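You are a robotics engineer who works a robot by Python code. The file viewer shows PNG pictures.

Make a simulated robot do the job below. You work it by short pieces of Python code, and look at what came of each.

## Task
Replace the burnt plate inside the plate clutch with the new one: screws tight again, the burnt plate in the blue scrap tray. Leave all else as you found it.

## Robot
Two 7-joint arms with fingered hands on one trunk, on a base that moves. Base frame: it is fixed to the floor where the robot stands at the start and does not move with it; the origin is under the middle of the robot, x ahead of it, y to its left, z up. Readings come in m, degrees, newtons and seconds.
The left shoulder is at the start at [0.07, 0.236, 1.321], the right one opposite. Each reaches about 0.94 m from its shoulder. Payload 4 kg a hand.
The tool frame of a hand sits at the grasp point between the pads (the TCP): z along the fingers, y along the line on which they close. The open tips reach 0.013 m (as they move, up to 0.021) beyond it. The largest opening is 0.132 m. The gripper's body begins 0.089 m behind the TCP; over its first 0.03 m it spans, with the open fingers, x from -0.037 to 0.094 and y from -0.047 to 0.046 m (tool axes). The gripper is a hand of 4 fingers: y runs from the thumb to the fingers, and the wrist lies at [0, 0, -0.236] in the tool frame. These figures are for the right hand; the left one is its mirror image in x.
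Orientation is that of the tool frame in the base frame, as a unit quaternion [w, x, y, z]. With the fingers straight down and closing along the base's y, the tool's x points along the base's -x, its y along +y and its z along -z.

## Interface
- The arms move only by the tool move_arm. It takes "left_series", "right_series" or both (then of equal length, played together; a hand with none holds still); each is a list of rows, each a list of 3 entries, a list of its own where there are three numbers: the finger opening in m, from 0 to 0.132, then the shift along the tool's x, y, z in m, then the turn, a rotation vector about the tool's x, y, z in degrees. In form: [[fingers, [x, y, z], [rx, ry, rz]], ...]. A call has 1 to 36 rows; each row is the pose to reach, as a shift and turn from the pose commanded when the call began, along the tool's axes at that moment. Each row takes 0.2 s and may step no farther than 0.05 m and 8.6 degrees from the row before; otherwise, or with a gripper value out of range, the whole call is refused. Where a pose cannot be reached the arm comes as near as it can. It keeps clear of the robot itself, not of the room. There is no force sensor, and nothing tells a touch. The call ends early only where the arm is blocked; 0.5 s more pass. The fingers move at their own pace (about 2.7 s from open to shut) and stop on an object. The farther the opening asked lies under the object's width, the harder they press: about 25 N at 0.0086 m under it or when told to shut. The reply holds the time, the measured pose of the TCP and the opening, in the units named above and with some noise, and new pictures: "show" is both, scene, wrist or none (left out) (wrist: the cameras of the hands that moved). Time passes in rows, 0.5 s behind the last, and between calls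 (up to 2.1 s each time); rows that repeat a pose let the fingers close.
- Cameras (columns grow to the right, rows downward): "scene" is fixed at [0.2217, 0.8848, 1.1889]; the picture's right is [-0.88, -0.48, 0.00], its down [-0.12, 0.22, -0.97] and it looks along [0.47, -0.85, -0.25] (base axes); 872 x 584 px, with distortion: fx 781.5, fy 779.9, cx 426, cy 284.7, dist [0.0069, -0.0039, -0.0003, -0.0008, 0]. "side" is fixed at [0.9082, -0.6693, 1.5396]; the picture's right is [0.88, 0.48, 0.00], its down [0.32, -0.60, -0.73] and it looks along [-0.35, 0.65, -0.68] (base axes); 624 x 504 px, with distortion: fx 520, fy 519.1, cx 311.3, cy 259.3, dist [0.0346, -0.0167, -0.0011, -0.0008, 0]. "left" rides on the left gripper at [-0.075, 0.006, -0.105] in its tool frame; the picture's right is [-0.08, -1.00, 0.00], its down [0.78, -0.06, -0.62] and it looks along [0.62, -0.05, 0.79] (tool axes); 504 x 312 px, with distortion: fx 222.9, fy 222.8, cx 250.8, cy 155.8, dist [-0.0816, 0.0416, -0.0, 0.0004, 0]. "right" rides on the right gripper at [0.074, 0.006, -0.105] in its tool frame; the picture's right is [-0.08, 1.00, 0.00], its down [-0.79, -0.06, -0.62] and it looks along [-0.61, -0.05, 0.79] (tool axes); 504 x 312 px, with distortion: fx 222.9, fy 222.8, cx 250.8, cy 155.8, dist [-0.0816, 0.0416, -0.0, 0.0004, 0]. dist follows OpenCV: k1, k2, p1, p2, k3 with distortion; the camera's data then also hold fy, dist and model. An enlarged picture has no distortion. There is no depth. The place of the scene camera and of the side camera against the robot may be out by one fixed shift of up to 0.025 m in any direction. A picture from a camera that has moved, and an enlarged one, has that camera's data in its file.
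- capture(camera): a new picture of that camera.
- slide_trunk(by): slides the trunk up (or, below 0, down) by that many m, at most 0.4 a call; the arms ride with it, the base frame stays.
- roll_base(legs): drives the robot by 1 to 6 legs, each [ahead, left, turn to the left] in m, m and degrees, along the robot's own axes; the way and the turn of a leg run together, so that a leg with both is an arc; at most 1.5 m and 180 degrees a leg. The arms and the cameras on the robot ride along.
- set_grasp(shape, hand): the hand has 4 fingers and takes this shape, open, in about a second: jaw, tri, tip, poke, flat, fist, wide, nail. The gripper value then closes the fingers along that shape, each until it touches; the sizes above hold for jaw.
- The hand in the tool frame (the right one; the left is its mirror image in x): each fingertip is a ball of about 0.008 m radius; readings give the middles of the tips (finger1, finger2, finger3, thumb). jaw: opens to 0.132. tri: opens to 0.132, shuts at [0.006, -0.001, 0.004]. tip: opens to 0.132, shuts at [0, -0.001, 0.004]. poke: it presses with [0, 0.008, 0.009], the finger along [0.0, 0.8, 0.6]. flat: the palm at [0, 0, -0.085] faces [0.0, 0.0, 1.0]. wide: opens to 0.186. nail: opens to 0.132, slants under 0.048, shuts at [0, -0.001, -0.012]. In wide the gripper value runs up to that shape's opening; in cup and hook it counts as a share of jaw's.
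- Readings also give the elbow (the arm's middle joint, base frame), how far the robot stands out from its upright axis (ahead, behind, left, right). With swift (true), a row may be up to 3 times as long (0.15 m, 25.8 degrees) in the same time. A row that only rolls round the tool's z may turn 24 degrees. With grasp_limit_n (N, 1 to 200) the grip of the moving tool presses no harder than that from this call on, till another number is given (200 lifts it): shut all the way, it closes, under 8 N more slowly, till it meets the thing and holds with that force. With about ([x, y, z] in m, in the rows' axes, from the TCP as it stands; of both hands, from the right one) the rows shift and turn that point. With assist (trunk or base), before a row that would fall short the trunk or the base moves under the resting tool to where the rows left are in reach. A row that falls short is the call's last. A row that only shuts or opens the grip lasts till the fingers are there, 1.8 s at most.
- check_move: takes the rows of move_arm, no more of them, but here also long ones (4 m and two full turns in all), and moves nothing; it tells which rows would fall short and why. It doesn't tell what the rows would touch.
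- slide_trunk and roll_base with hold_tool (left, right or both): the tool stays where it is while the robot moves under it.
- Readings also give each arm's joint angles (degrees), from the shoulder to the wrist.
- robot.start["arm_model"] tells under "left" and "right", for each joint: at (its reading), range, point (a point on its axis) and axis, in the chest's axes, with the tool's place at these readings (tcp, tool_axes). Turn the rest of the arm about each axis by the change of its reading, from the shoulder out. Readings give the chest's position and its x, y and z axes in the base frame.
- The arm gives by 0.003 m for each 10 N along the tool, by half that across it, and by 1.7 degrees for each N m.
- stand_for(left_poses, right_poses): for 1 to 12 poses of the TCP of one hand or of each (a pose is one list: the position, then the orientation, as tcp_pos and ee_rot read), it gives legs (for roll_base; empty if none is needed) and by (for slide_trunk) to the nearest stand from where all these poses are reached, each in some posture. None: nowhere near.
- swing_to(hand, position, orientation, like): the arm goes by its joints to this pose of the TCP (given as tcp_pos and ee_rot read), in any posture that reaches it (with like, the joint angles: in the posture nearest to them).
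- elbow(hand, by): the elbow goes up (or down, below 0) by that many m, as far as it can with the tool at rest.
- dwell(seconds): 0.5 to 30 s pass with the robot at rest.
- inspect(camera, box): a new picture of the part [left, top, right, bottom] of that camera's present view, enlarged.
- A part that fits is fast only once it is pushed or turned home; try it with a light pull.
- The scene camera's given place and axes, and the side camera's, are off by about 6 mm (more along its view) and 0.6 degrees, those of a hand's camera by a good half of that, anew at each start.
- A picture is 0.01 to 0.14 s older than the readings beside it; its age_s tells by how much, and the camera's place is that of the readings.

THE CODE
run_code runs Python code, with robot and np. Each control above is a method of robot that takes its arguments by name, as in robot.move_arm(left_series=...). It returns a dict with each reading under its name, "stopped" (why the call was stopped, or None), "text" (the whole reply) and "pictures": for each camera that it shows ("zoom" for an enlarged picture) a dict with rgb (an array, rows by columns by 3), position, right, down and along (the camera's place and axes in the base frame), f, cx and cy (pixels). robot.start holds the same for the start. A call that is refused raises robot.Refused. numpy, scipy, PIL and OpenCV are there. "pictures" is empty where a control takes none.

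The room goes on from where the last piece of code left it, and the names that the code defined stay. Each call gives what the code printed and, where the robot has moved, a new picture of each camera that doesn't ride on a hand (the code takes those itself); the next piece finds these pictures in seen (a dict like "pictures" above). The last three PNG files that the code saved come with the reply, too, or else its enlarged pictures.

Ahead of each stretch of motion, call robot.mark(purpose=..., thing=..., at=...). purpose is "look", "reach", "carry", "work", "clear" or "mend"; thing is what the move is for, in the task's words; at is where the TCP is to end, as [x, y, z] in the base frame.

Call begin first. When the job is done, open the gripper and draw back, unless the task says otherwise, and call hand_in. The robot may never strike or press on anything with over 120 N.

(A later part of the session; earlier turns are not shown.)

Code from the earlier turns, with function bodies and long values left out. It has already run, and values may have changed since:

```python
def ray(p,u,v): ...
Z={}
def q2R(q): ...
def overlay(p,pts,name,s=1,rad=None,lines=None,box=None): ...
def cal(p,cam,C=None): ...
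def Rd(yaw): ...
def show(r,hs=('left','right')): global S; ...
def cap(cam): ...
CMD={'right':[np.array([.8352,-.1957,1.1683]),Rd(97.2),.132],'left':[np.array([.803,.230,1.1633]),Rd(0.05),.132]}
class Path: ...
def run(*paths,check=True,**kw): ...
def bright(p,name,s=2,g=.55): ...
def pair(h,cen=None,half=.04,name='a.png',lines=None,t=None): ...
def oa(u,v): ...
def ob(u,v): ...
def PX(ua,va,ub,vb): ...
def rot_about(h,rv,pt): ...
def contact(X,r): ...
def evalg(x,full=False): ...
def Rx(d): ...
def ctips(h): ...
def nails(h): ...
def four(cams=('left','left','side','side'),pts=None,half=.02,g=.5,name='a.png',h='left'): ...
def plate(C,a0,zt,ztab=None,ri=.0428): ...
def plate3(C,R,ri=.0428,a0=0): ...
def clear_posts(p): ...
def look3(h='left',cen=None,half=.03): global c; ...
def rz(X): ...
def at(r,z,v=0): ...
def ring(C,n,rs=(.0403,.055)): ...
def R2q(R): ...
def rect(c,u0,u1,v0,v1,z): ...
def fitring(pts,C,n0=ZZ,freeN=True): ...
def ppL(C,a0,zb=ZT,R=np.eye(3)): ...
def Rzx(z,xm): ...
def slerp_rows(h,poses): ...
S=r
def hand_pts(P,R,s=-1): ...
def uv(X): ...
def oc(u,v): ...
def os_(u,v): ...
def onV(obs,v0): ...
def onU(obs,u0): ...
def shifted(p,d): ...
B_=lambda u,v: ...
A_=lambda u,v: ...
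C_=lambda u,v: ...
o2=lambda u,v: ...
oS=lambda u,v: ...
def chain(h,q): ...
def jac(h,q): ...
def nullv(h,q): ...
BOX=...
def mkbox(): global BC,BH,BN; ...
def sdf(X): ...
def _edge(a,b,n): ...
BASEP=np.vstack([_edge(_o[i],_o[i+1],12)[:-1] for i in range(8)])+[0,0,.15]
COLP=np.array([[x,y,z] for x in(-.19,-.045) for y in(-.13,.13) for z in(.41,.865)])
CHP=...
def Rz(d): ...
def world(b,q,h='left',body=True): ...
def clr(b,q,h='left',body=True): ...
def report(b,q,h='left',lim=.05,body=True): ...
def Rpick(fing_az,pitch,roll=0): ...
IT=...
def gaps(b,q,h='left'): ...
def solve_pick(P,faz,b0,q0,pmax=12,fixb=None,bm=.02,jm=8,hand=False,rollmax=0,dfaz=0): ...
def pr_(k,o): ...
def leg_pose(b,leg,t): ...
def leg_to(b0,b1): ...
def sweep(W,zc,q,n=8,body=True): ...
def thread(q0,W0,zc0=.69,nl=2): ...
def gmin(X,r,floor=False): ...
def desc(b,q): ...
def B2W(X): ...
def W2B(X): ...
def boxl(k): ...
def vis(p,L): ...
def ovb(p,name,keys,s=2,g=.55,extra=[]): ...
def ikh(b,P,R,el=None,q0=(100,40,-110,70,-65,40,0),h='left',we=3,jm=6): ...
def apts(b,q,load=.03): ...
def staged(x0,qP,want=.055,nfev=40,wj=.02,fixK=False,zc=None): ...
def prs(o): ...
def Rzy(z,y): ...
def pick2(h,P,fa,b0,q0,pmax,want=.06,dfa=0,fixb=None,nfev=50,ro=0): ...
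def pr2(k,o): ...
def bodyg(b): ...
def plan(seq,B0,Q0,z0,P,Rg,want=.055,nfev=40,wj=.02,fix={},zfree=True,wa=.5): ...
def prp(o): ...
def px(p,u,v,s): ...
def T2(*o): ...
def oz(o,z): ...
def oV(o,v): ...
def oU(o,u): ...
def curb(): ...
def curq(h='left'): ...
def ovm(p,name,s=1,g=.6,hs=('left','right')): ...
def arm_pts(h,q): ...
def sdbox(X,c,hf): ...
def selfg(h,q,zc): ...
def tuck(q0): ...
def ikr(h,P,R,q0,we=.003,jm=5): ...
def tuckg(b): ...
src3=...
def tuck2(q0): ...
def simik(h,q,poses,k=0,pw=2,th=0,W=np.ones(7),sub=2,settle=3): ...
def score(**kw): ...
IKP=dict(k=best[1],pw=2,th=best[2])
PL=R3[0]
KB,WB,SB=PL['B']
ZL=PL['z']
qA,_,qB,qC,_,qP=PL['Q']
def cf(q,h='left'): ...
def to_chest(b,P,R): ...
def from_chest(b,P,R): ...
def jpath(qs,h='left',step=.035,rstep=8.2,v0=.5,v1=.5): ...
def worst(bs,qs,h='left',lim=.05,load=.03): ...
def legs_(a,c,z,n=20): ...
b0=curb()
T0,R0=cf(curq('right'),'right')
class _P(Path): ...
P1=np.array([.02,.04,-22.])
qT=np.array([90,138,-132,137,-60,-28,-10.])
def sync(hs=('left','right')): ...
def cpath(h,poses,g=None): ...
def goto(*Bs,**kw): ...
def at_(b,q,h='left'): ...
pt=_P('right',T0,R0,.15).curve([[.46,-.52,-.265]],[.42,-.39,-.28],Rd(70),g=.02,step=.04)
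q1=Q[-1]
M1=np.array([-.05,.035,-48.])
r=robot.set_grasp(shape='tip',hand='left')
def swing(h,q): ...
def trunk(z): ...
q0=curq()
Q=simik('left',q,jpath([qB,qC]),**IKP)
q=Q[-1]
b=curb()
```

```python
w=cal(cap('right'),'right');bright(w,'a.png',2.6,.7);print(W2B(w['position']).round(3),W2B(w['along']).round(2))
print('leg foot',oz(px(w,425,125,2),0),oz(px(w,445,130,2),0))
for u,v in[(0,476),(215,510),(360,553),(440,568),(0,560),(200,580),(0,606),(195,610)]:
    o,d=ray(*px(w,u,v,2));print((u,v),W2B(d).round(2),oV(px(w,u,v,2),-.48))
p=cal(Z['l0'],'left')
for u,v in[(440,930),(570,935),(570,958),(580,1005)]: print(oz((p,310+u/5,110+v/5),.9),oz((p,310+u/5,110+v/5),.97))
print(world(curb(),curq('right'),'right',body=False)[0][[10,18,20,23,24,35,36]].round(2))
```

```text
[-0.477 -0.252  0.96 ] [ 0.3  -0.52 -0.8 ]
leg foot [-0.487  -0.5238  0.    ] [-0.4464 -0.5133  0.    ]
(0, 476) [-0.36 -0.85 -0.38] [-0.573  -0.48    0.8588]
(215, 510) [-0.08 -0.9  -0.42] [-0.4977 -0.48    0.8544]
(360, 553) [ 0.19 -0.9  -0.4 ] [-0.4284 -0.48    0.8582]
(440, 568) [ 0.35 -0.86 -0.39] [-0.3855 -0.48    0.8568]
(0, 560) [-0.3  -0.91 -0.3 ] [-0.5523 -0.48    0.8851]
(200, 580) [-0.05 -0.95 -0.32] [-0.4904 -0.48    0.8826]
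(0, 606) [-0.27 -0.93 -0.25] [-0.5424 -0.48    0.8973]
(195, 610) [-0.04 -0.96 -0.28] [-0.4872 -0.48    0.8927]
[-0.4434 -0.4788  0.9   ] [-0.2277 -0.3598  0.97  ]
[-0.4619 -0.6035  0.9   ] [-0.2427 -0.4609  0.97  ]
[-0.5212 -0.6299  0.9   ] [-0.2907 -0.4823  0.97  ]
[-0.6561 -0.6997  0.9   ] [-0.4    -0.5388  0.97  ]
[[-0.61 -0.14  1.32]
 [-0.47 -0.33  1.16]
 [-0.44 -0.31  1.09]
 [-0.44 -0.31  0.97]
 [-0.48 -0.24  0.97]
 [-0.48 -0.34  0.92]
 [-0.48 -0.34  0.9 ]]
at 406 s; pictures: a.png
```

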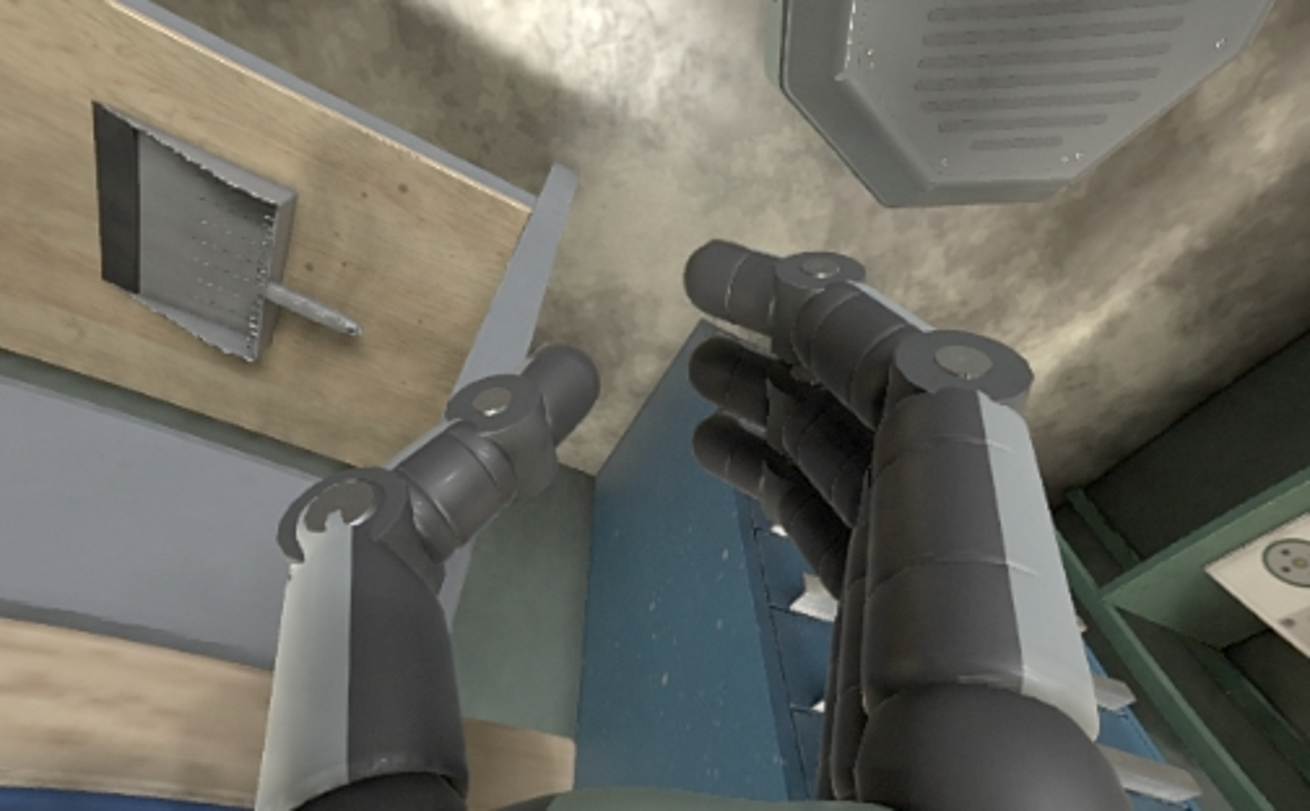

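```python
robot.mark(purpose='look',thing='vice on the next table, beside the right wrist',at=(CMD['right'][0]+[0,0,.13]).tolist())
trunk(S['chest position'][2]+.13)
w2=cal(cap('right'),'right');bright(w2,'a.png',2.6,.7);print(W2B(w2['position']).round(3))
```

```text
t 408.0 stopped None
left [ 0.4285 -0.3491  1.4413] yaw -91.6 z [-0.2365 -0.9652 -0.1113] gap 0.1313 [102, 86, -97, 121, -9, 18, -116]
chest [-0.0992, -0.0391, 1.448]
[-0.475 -0.252  1.089]
at 408 s; pictures: scene, side, a.png
```

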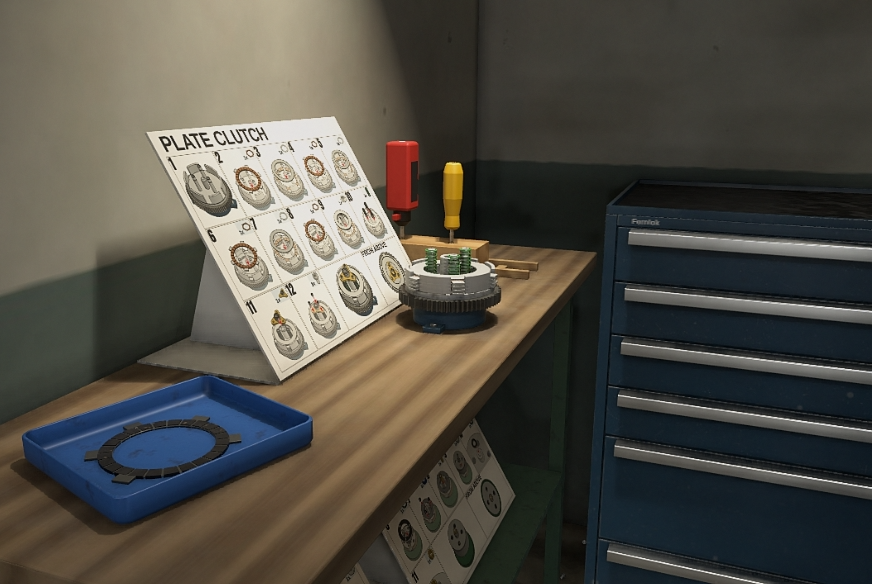

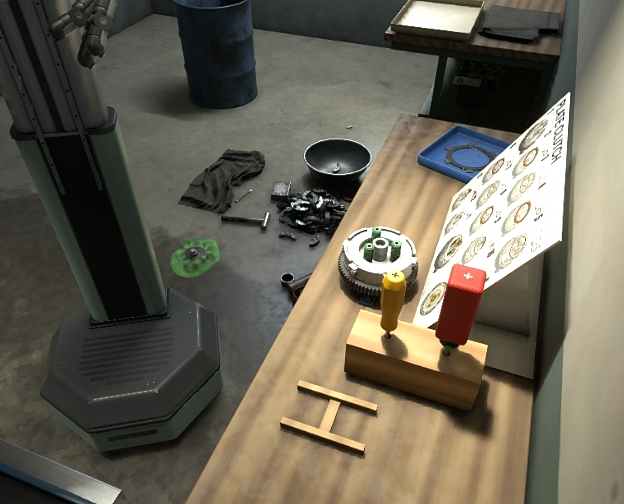

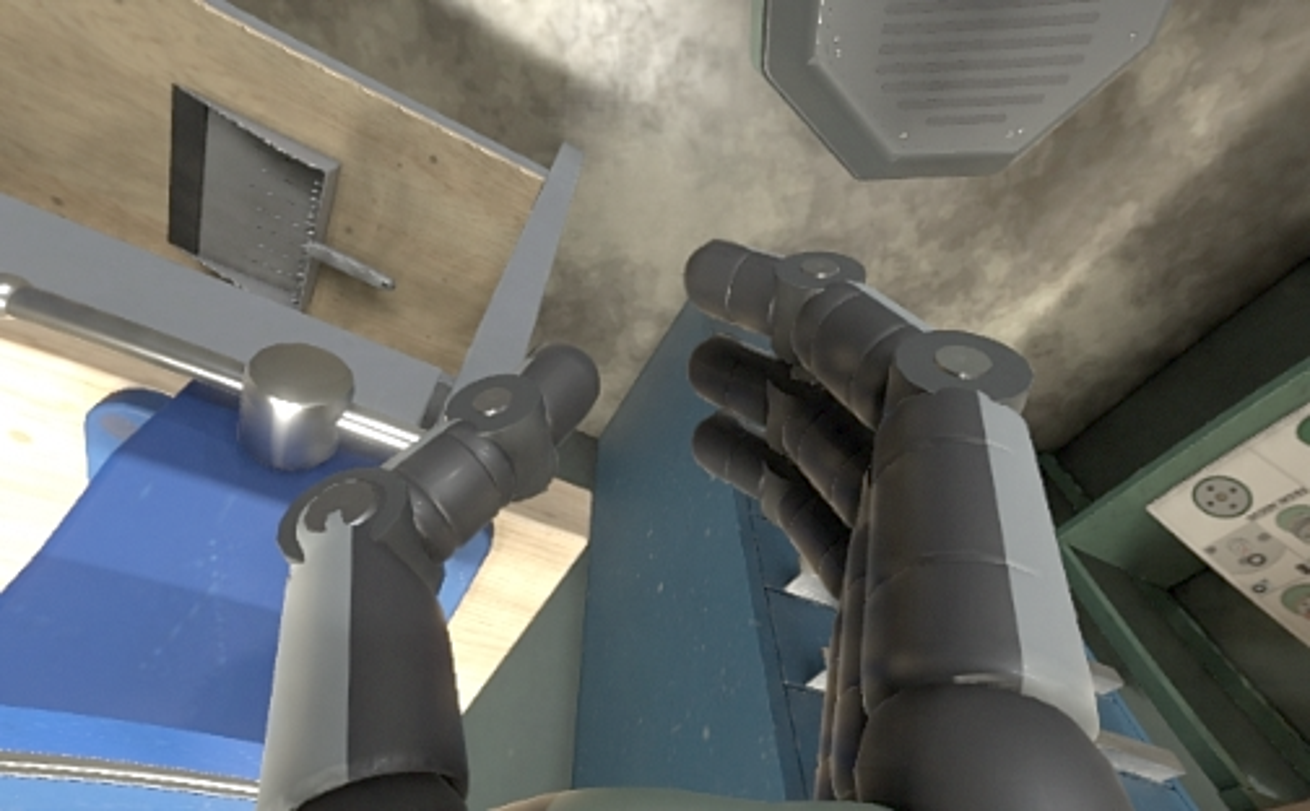

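```python
print('corner',T2(px(w,575,738,2.6),px(w2,590,492,2.6)));ztab=oV(px(w2,588,540,2.6),T2(px(w,575,738,2.6),px(w2,590,492,2.6))[0][1]);print(ztab)
zt=ztab[2]
print('plate',oz(px(w2,95,405,2.6),zt+.005),oz(px(w2,495,520,2.6),zt+.005),'body',oz(px(w2,197,381,2.6),zt+.015))
for z in(.93,.945,.96,.98):
    a,b,c,d=[oz(px(w2,u,v,2.6),z) for u,v in[(298,372),(245,370),(352,382),(5,298)]];print(z,'head',a,'dia %.3f'%np.linalg.norm(b-c),'bar end',d)
for u,v in[(100,720),(130,765),(150,590)]: o,d=ray(*px(w2,u,v,2.6));print(W2B(d).round(2))
X,r,_,_=world(curb(),curq('right'),'right',body=False);print(np.c_[X,r][[10,12,14,16,18,20,23,35,36,37]].round(3))
```

```text
corner (array([-0.3903, -0.466 ,  0.8627]), array([0.2, 0.2]))
[-0.3893 -0.466   0.8961]
plate [-0.6065 -0.4824  0.9011] [-0.4367 -0.4685  0.9011] body [-0.5651 -0.4387  0.9111]
0.93 head [-0.5253 -0.3986  0.93  ] dia 0.035 bar end [-0.6076 -0.4125  0.93  ]
0.945 head [-0.5206 -0.3848  0.945 ] dia 0.032 bar end [-0.5951 -0.3974  0.945 ]
0.96 head [-0.5158 -0.371   0.96  ] dia 0.029 bar end [-0.5826 -0.3823  0.96  ]
0.98 head [-0.5095 -0.3526  0.98  ] dia 0.024 bar end [-0.566  -0.3622  0.98  ]
[-0.23 -0.92 -0.32]
[-0.18 -0.94 -0.29]
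[-0.26 -0.86 -0.45]
[[-0.61  -0.144  1.448  0.053]
 [-0.576 -0.191  1.408  0.045]
 [-0.542 -0.238  1.368  0.042]
 [-0.507 -0.285  1.328  0.039]
 [-0.473 -0.331  1.288  0.042]
 [-0.439 -0.315  1.219  0.043]
 [-0.438 -0.312  1.1    0.048]
 [-0.475 -0.336  1.046  0.015]
 [-0.484 -0.342  1.026  0.014]
 [-0.474 -0.335  0.995  0.014]]
at 408 s; pictures: none, as the robot has not moved
```

```python
BOX['vice']=[(-.61,-.7,.89),(-.43,-.37,1.08)];BOX['tleg']=[(-1.5,-1.4,-1),(-.425,-.51,.86)];mkbox();WT=np.ones(len(BN)-1);WT[BN.index('poster')]=1.2
qT=curq('right');XT,_,_=arm_pts('right',qT)
src4=src3.replace("for b_ in B])]","for b_ in list(B)+[leg_pose(B[0],leg_to(B[0],B[1]),t_) for t_ in(.4,.6,.8)]]),np.maximum(.065-tuckg(np.r_[B[0],1.12])[[14,16,18]],0)/.005,np.maximum(.055-tuckg(np.r_[B[0],1.32])[[20,23,35,36]],0)/.005,(Q[0][0]-98)/30]")
exec(src4)
B=PL['B'].copy();B[0]=[-.1,.02,-59]
o=plan('aababaa',B,PL['Q'],ZL,IT['L'],Rpick(13,0),nfev=60,wj=.06,want=.06,wa=.1);prp(o);PL2=o
print(worst([np.r_[o['B'][0],z] for z in np.linspace(1.45,.6,40)],[qT]*99,'right',lim=.09,load=0))
```

```text
== z 0.678 c 0.22 min 41
  [ -0.119   0.012 -62.887] [  98   83  -95  115   -9   19 -101] el [0.46 0.15 0.69] wr [ 0.46 -0.21  0.69] tcp [ 0.37 -0.42  0.67] z [-0.4 -0.9 -0.1] y [ 0.2  0.  -1. ] 
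      a 
  [ -0.119   0.012 -62.887] [  99   70  -96   86   -8   17 -101] el [0.47 0.07 0.7 ] wr [ 0.57 -0.27  0.7 ] tcp [ 0.55 -0.51  0.68] z [-0.1 -1.  -0.1] y [ 0.2  0.1 -1. ] 
      a 
  [ -0.119   0.012 -62.887] [ 100   56  -98   58   -7   16 -100] el [ 0.46 -0.01  0.71] wr [ 0.65 -0.32  0.73] tcp [ 0.69 -0.55  0.71] z [ 0.2 -1.  -0.1] y [ 0.2  0.1 -1. ] 
      b load-fleg:41 palm-fleg:43
  [  0.155  -0.305 -76.249] [ 100   56  -98   58   -7   16 -100] el [ 0.71 -0.46  0.71] wr [ 0.82 -0.81  0.73] tcp [ 0.81 -1.04  0.71] z [-0.  -1.  -0.1] y [ 0.2  0.1 -1. ] 
      a 
  [  0.155  -0.305 -76.249] [  97   47 -127   52  -54   36 -104] el [ 0.69 -0.51  0.69] wr [ 0.82 -0.77  0.53] tcp [ 0.77 -0.82  0.31] z [-0.2 -0.2 -1. ] y [ 0.2  0.9 -0.3] 
      b fa-fleg:43
  [  0.386  -0.323 -96.059] [  97   47 -127   52  -54   36 -104] el [ 0.82 -0.7   0.69] wr [ 0.85 -0.99  0.53] tcp [ 0.79 -1.02  0.31] z [-0.3 -0.1 -1. ] y [ 0.5  0.8 -0.3] 
      a 
  [  0.386  -0.323 -96.059] [  80   43 -123   47  -46   28 -121] el [ 0.8  -0.7   0.62] wr [ 0.83 -0.97  0.4 ] tcp [ 0.79 -0.98  0.17] z [-0.2 -0.1 -1. ] y [ 0.8  0.6 -0.2] 
      a ua-fleg:40 fing-backwall:42 ua-poster:44
  [  0.386  -0.323 -96.059] [  62   36 -124   40  -38   18 -141] el [ 0.77 -0.69  0.53] wr [ 0.81 -0.9   0.25] tcp [ 0.81 -0.9   0.02] z [ 0. -0. -1.] y [1.  0.2 0. ] 
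      . ua-fleg:40 fing-backwall:41 ua-poster:42
w5-vice:62 palm-vice:71 wr-vice:74 thumb-vice:80
at 408 s; pictures: none, as the robot has not moved
```

```python
PL=PL2;KB,WB,SB=PL['B'];ZL=.678;qA,_,qB,qC,_,qP=PL['Q']
robot.mark(purpose='mend',thing='fallen lifter: lower the trunk beside the bench',at=at_(np.r_[KB,ZL],curq()))
goto(KB)
b=curb();print('down L',worst([np.r_[b[:3],z] for z in np.linspace(1.32,ZL,30)],[curq()]*99,lim=.08),'| R',worst([np.r_[b[:3],z] for z in np.linspace(1.45,ZL,40)],[curq('right')]*99,'right',lim=.08,load=0))
assert min(tuckg(np.r_[b[:3],z]).min() for z in np.linspace(1.45,ZL,40))>.045
trunk(1.06)
ovm(cal(cap('side'),'side'),'a.png',1.8);ovm(cal(cap('scene'),'scene'),'b.png',1.5)
```

```text
t 409.5 stopped None
left [ 0.3772 -0.3637  1.4442] yaw -97.2 z [-0.322  -0.9406 -0.1077] gap 0.1313 [102, 86, -96, 121, -10, 18, -116]
right [-0.4438 -0.3076  0.9827] yaw -54.5 z [ 0.0093  0.0267 -0.9996] gap 0.0208 [85, 136, -131, 138, -55, -27, -10]
base [ -0.1181   0.0039 -63.15     1.4485] err [ 0.9 -8.2 -0.3]
down L el-top:53 fa-top:61 w5-top:73 | R w5-vice:56 palm-vice:66 wr-vice:68 thumb-vice:75
t 415.3 stopped None
left [ 0.3789 -0.3671  1.0555] yaw -97.0 z [-0.3231 -0.9401 -0.1086] gap 0.1313 [102, 86, -96, 121, -10, 18, -116]
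chest [-0.1187, -0.0106, 1.0606]
at 415 s; pictures: scene, side, a.png, b.png
```

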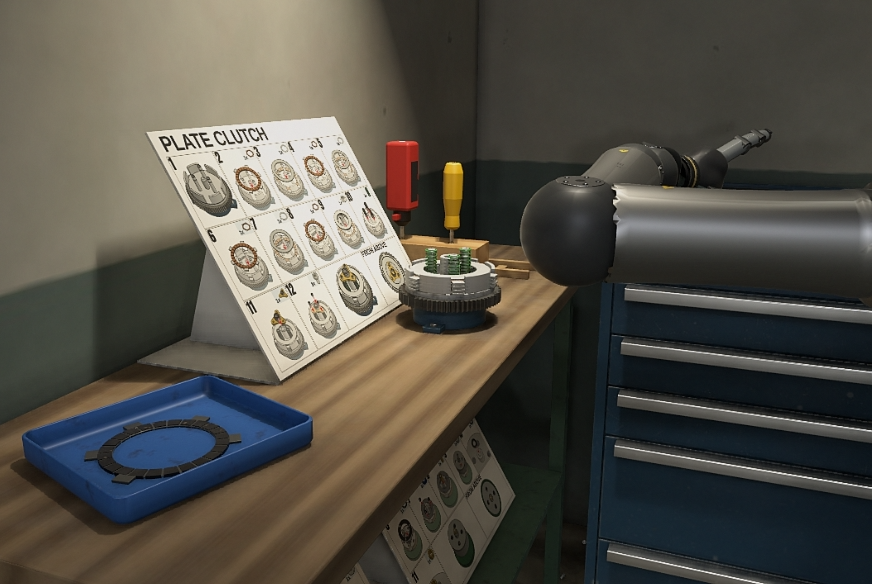

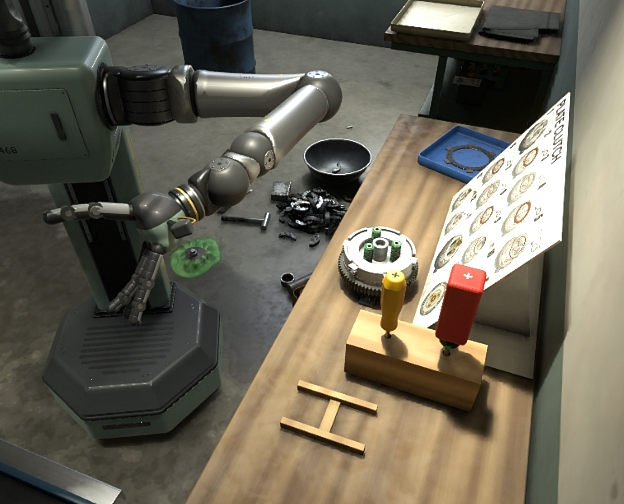

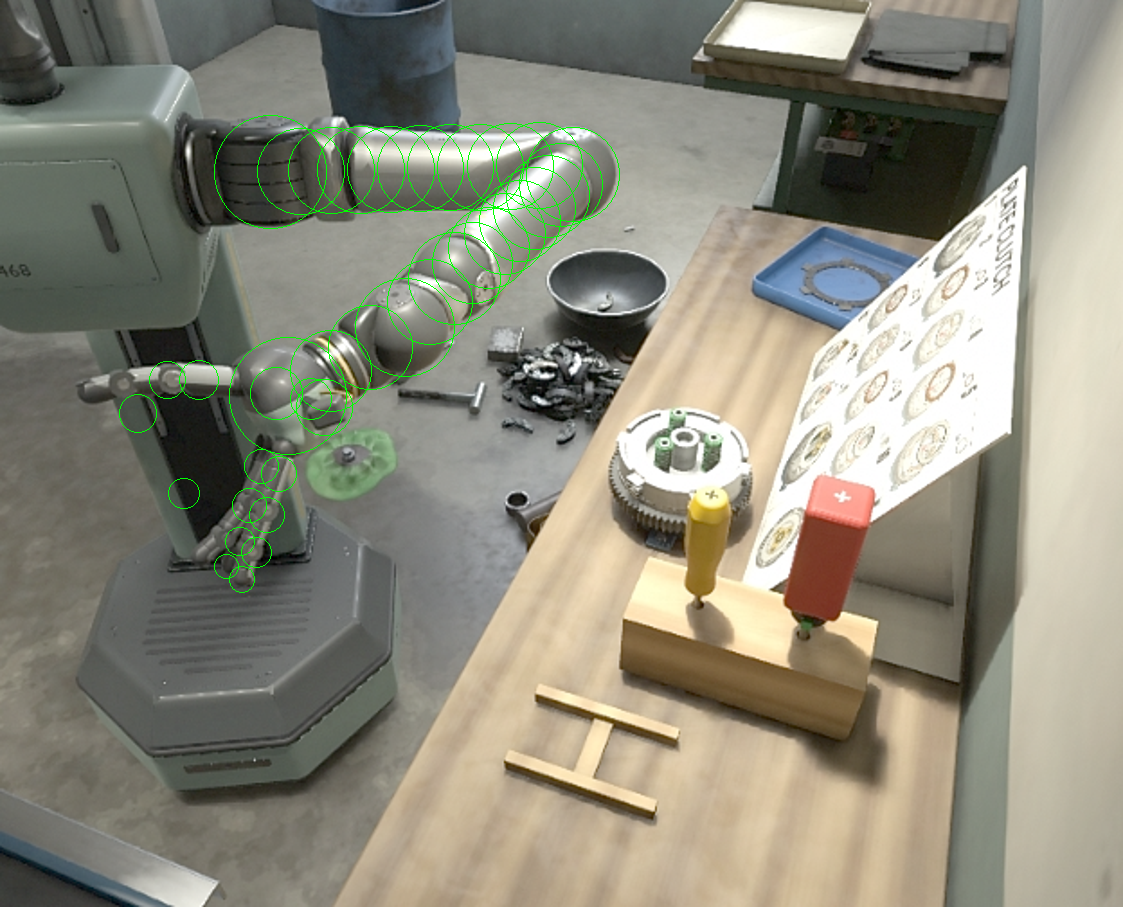

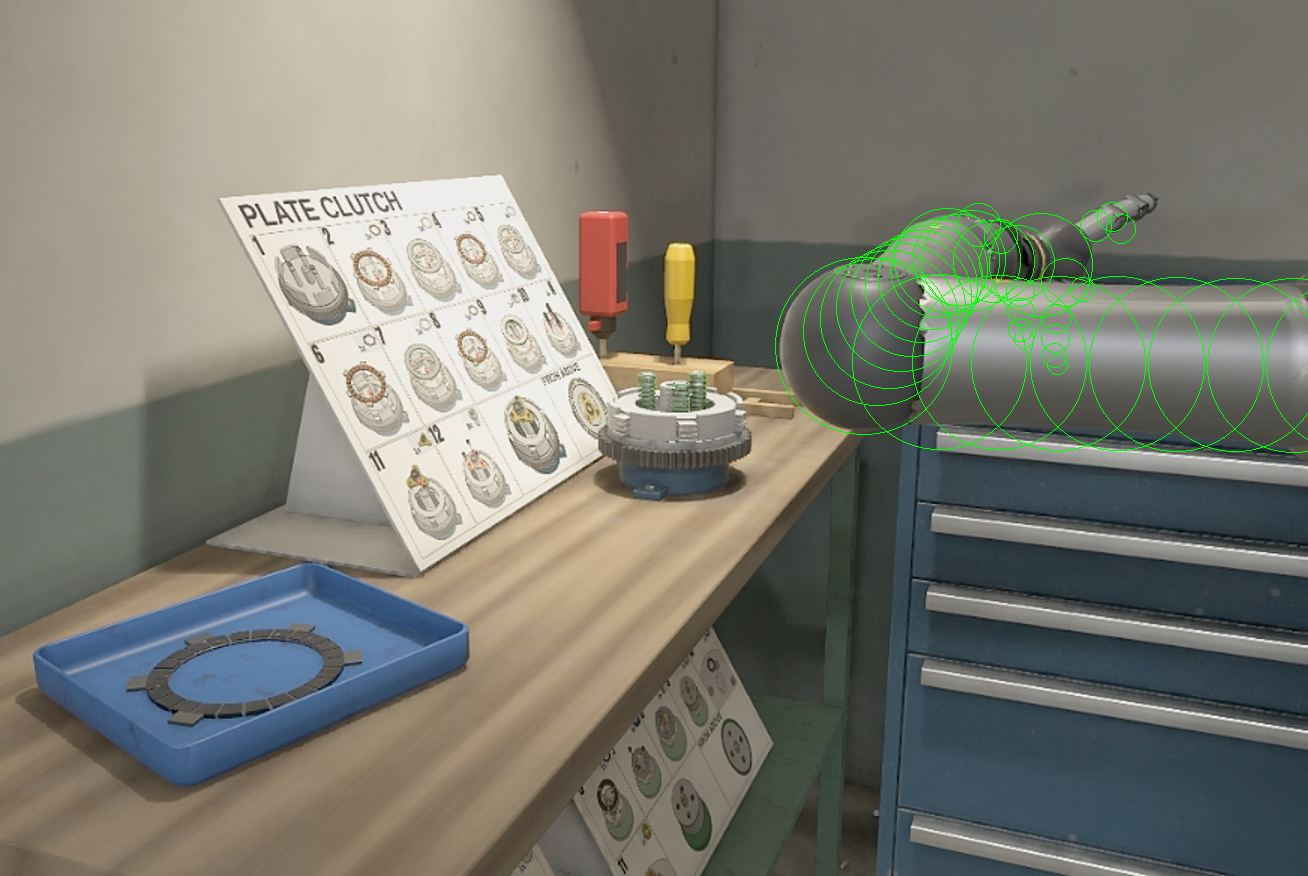

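```python
trunk(ZL)
def ovbody(p,name,s=1.6):
    b=curb();Rb=Rz(b[2]);o=np.array([b[0],b[1],0]);X=B2W(np.vstack([CHP+[.003,0,b[3]],COLP,BASEP[::3]])@Rb.T+o)
    overlay(p,list(X),name,s)
ovbody(cal(cap('side'),'side'),'a.png',1.9)
w=cal(cap('left'),'left');ovb(w,'b.png',['top','apronF','fleg','shelf','cabinet'],s=2.4)
print(S['stands out'],S['trunk travel left (down, up)'])
```

```text
t 420.4 stopped None
left [ 0.3797 -0.3669  0.6725] yaw -97.0 z [-0.3231 -0.9401 -0.1086] gap 0.1313 [100, 86, -95, 121, -10, 18, -116]
chest [-0.119, -0.0091, 0.6794]
[0.63, 0.288, 0.65, 0.574] [-0.157, 0.783]
at 420 s; pictures: scene, side, a.png, b.png
```

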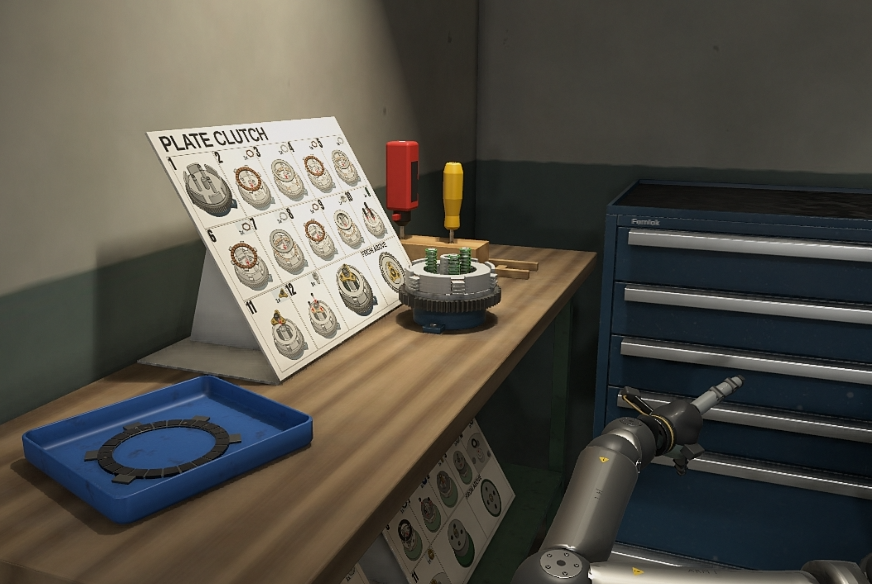

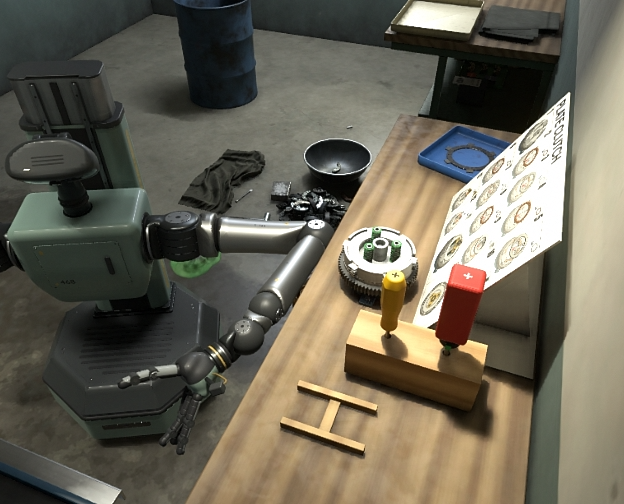

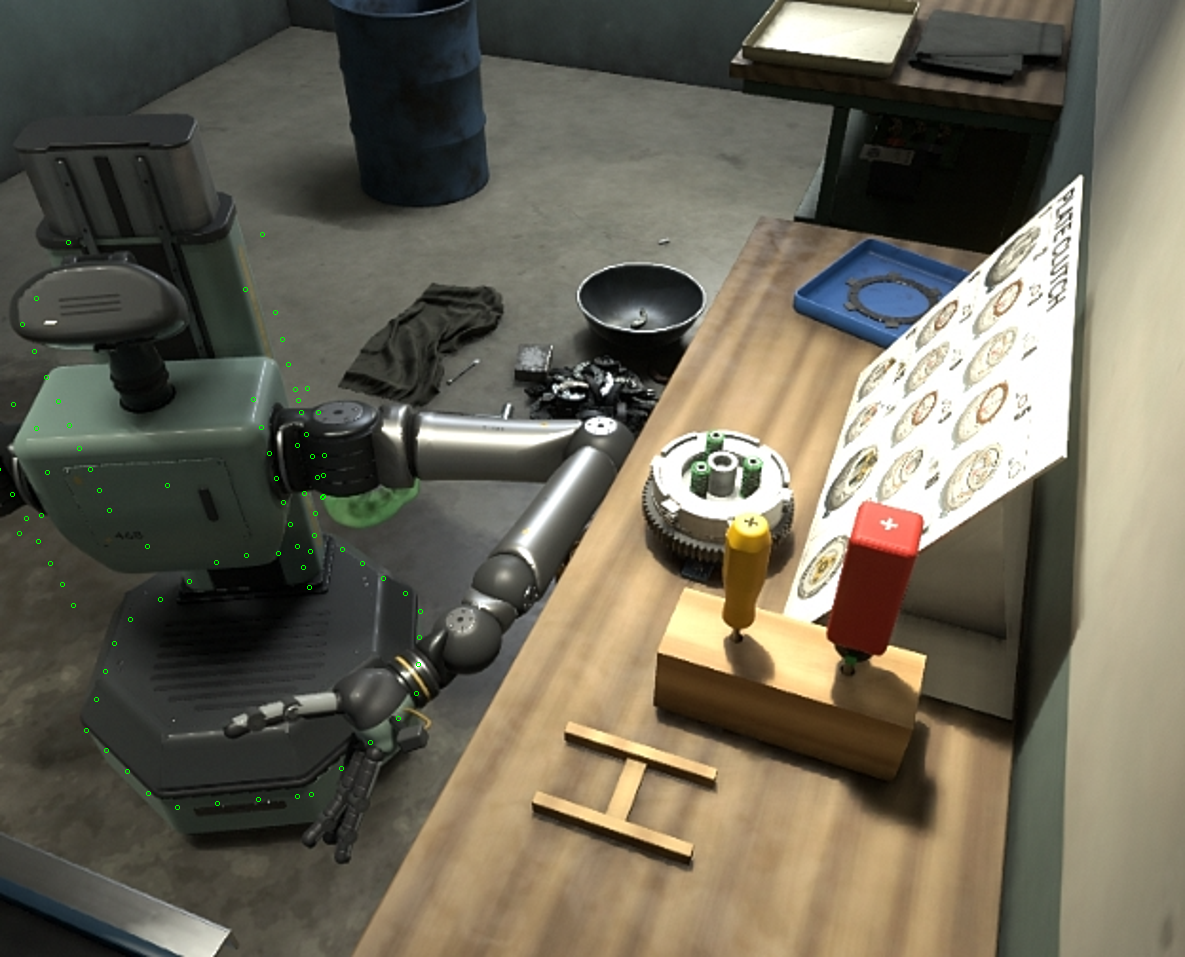

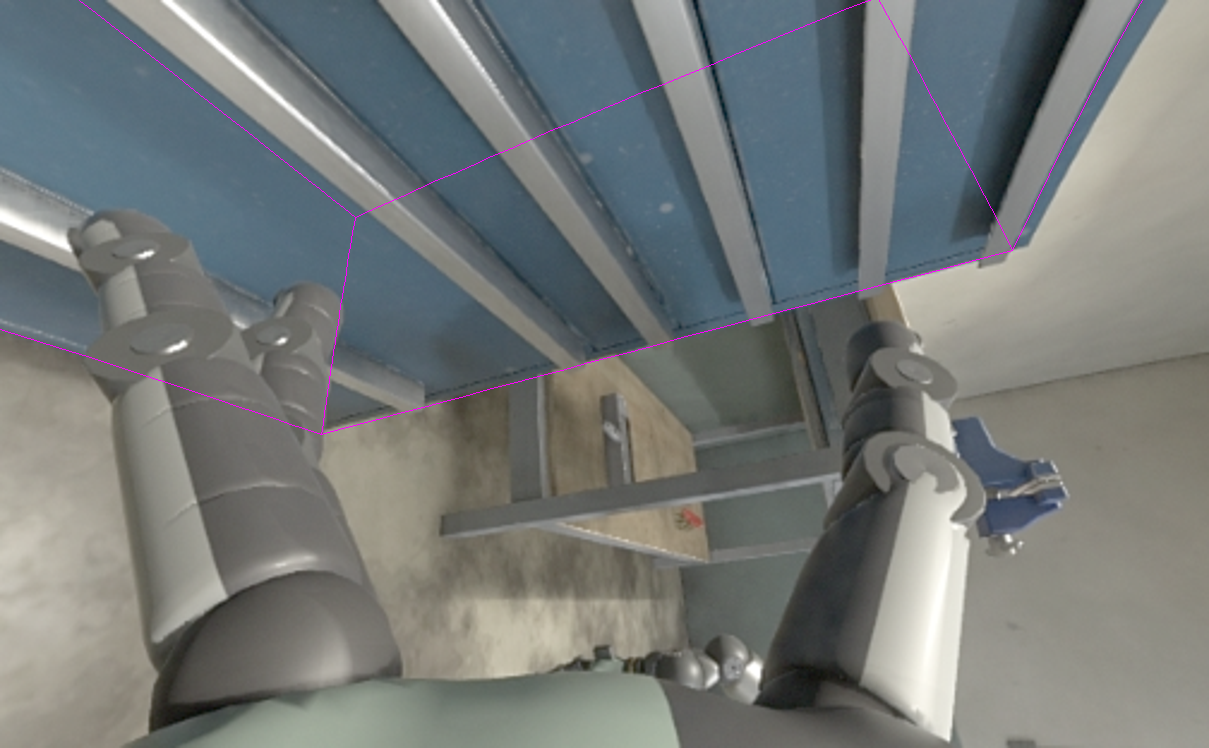

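```python
def arm_go(qs,g=None,dry=False,minc=.025,**kw):
    ps=jpath([curq()]+list(qs),**{k:kw.pop(k) for k in('step','v0','v1') if k in kw});b=curb()
    Q=simik('left',curq(),ps,**IKP);print('rows',len(ps),'pred',Q[-1].round(),worst([b]*99,Q))
    m=min(gmin(*(lambda X,r:(X[None],r))(*apts(b,q))).min() for q in Q)
    if dry: return Q
    assert m>minc,m
    run(cpath('left',ps,g),**kw);print(' now',worst([curb()],[curq()]))
def lookL(name='a.png',keys=('top','apronF','apronS','fleg','bleg','shelf','cabinet'),s=2.2):
    w=cal(cap('left'),'left');ovb(w,name,keys,s=s);return w
robot.mark(purpose='mend',thing='fallen lifter: hand in under the bench top',at=at_(curb(),qB))
arm_go([(curq()+qB)/2,qB],g=.044)
w=lookL();bright(w,'b.png',2.2,.55)
print('K-W',worst(legs_(curb(),WB,ZL),[curq()]*99))
```

```text
rows 14 pred [  98.   56.  -94.   57.   -9.   15. -102.] load-fleg:32 thumb-apronF:44 w5-apronF:45 thumb-fleg:49
t 424.2 stopped None
left [ 0.7523 -0.4731  0.7033] yaw -52.3 z [ 0.2978 -0.9506 -0.088 ] gap 0.0439 [98, 56, -94, 57, -9, 16, -102]
 rows 14 reading-cmd mm [-0.2  0.9  0.7]
 now load-fleg:43 w5-apronF:45 thumb-apronF:49
K-W load-fleg:36 palm-fleg:40 thumb-apronS:43 w5-apronF:43 thumb-fleg:43 w5-apronS:47 thumb-apronF:47 fa-poster:48 cam-backwall:48 el-poster:48 wr-apronF:49
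at 424 s; pictures: scene, side, a.png, b.png
```

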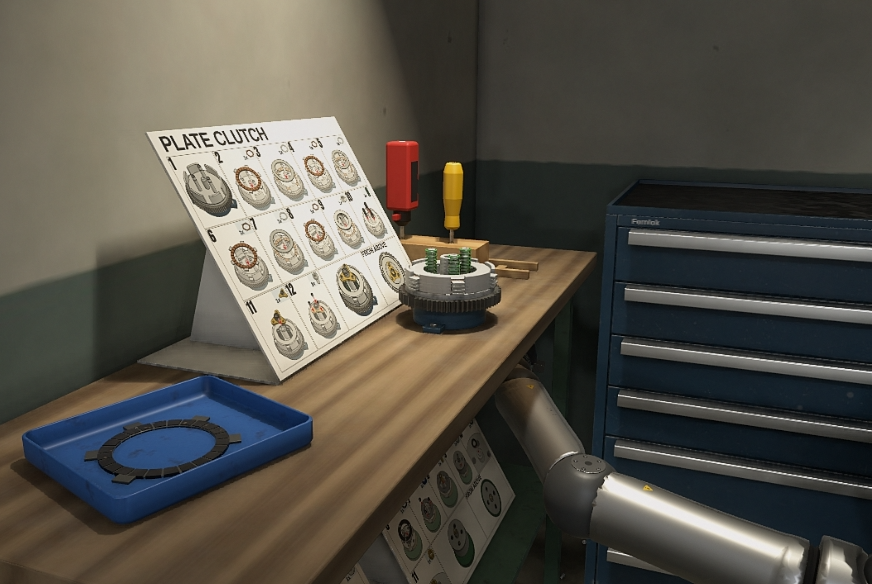

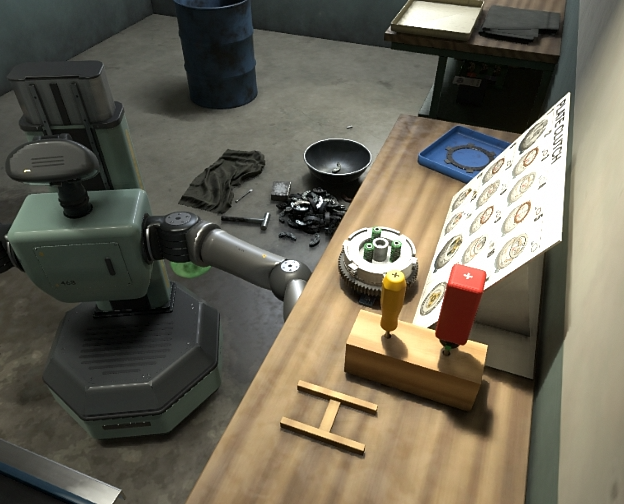

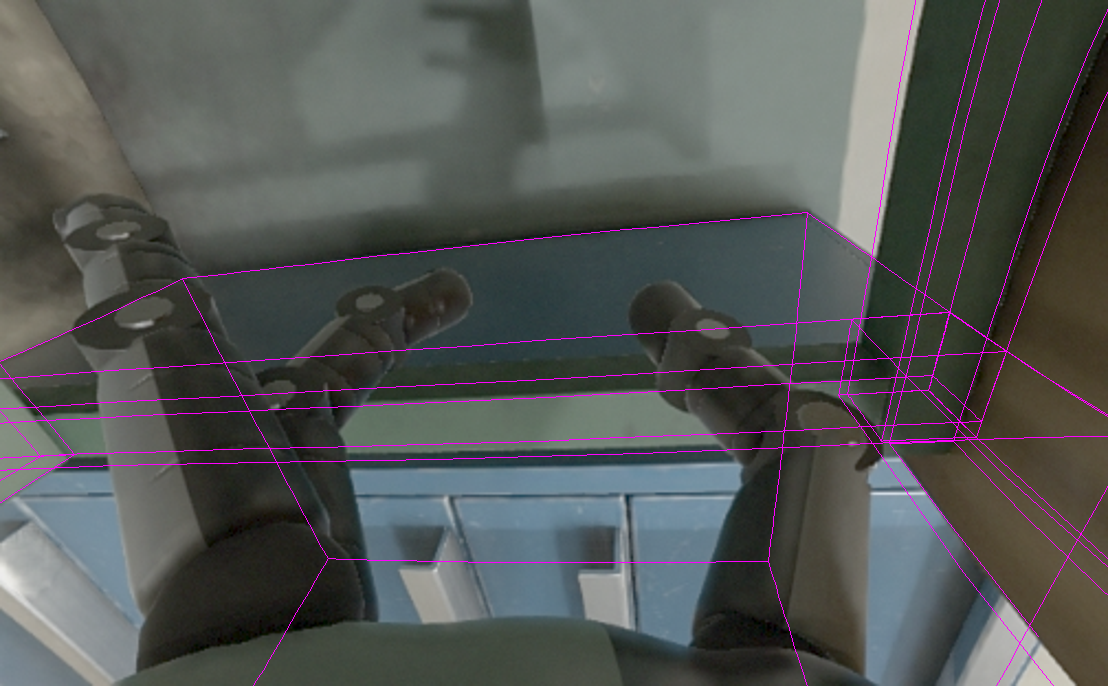

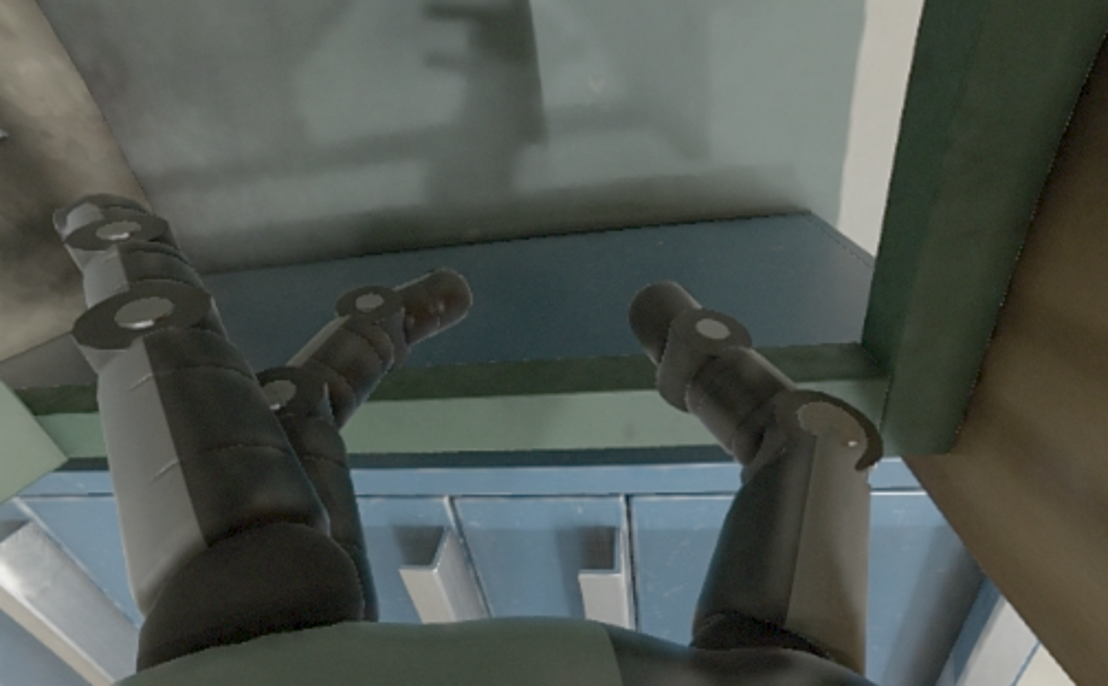

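```python
BOX.pop('apronF');mkbox();WT=np.ones(len(BN)-1);WT[BN.index('poster')]=1.2
def base_go(B_,minc=.028):
    bs=legs_(curb(),B_,curb()[3],25);print('L',worst(bs,[curq()]*99),'| R',worst(bs,[curq('right')]*99,'right',load=0),'| body %.3f'%min(bodyg(b).min() for b in bs))
    assert min(gmin(*(lambda X,r:(X[None],r))(*apts(b,curq()))).min() for b in bs)>minc
    goto(B_);print(' now',worst([curb()],[curq()]),'body %.3f'%bodyg(curb()).min())
robot.mark(purpose='mend',thing='fallen lifter: carry the hand into the corner',at=at_(np.r_[WB,ZL],curq()))
base_go(WB)
KEYS=('top','apronS','fleg','bleg','shelf','cabinet')
w=lookL('a.png',KEYS)
Q=arm_go([qC],dry=True);print(worst(legs_(curb(),SB,ZL),[Q[-1]]*99))
```

```text
L load-fleg:36 palm-fleg:40 thumb-fleg:42 thumb-apronS:45 fa-poster:47 el-poster:47 cam-backwall:48 w5-apronS:49 cam-poster:49 | R  | body 0.040
t 426.8 stopped None
left [ 0.9343 -0.9329  0.7036] yaw -66.0 z [ 0.0724 -0.9937 -0.0855] gap 0.0439 [98, 56, -94, 57, -9, 16, -102]
right [-0.1931 -0.5009  0.2117] yaw -67.7 z [ 0.0151  0.026  -0.9995] gap 0.0208 [85, 136, -131, 138, -55, -27, -10]
base [  0.1548  -0.3018 -76.15     0.6759] err [0.3 2.9 0.1]
 now fa-poster:46 cam-backwall:46 el-poster:46 body 0.043
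rows 18 pred [  96.   47. -124.   51.  -56.   35. -106.] fa-fleg:45 fa-poster:46 el-poster:47 cam-backwall:48
ua-poster:42 fa-fleg:45 thumb-sidewall:46 el-poster:48
at 427 s; pictures: scene, side, a.png
```

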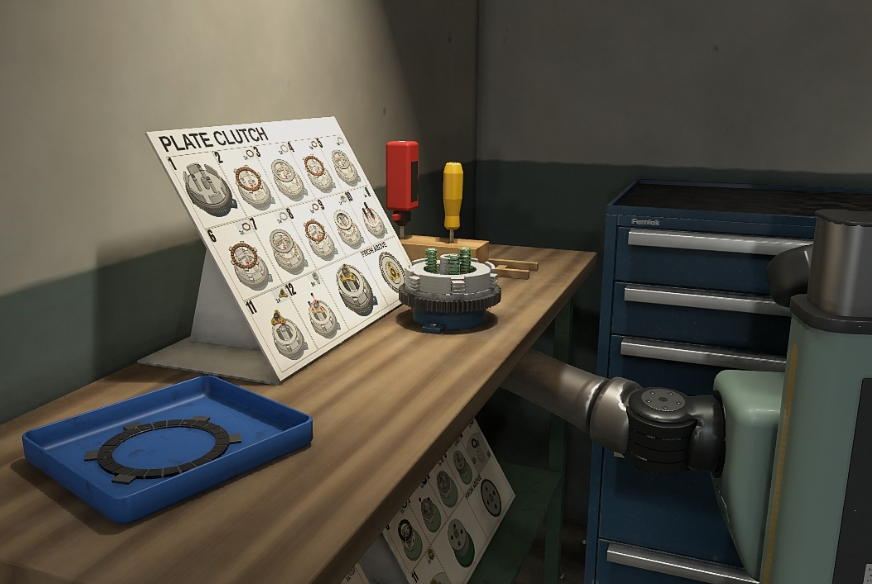

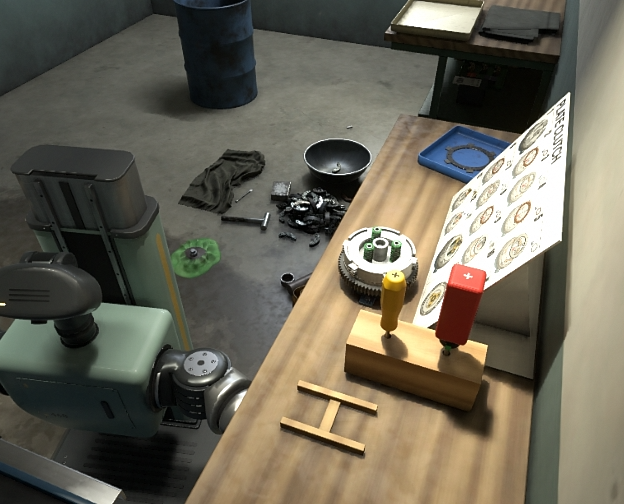

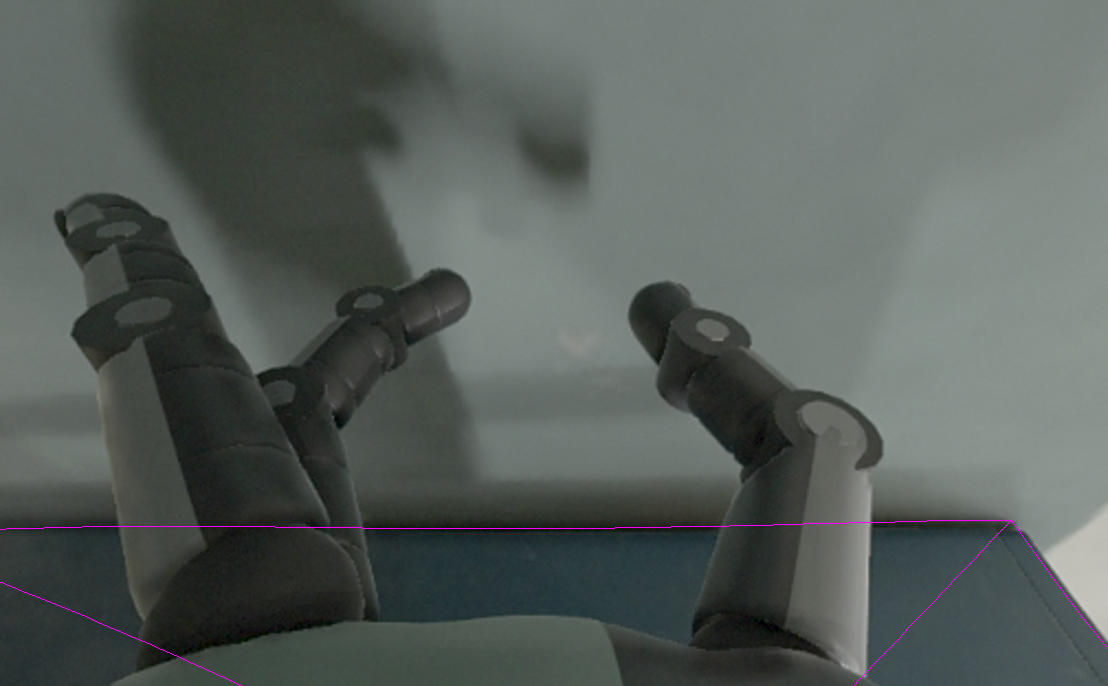

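```python
robot.mark(purpose='mend',thing='fallen lifter: hand down in the corner',at=at_(np.r_[SB,ZL],qC))
arm_go([qC])
wC=lookL('a.png',KEYS)
base_go(SB)
wS=lookL('b.png',KEYS)
```

```text
rows 18 pred [  96.   47. -124.   51.  -56.   35. -106.] fa-fleg:45 fa-poster:46 el-poster:47 cam-backwall:48
t 431.0 stopped None
left [ 0.8615 -0.7185  0.3015] yaw -7.2 z [-0.1889 -0.2223 -0.9565] gap 0.0439 [95, 47, -122, 50, -58, 34, -108]
 rows 18 reading-cmd mm [-1.   0.8  0.2]
 now fa-fleg:46
L ua-poster:38 el-poster:45 fa-fleg:46 thumb-sidewall:47 | R  | body 0.026
t 432.9 stopped None
left [ 0.8998 -0.9169  0.2994] yaw -27.5 z [-0.2532 -0.1436 -0.9567] gap 0.0439 [95, 47, -122, 50, -58, 34, -108]
right [-0.0155 -0.3476  0.2108] yaw -87.8 z [ 0.0223  0.0202 -0.9995] gap 0.0208 [85, 136, -131, 138, -55, -27, -10]
base [  0.3816  -0.3265 -96.65     0.6757] err [-4.  -3.6 -0.6]
 now thumb-sidewall:39 cam-sidewall:42 body 0.021
at 433 s; pictures: scene, side, a.png, b.png
```

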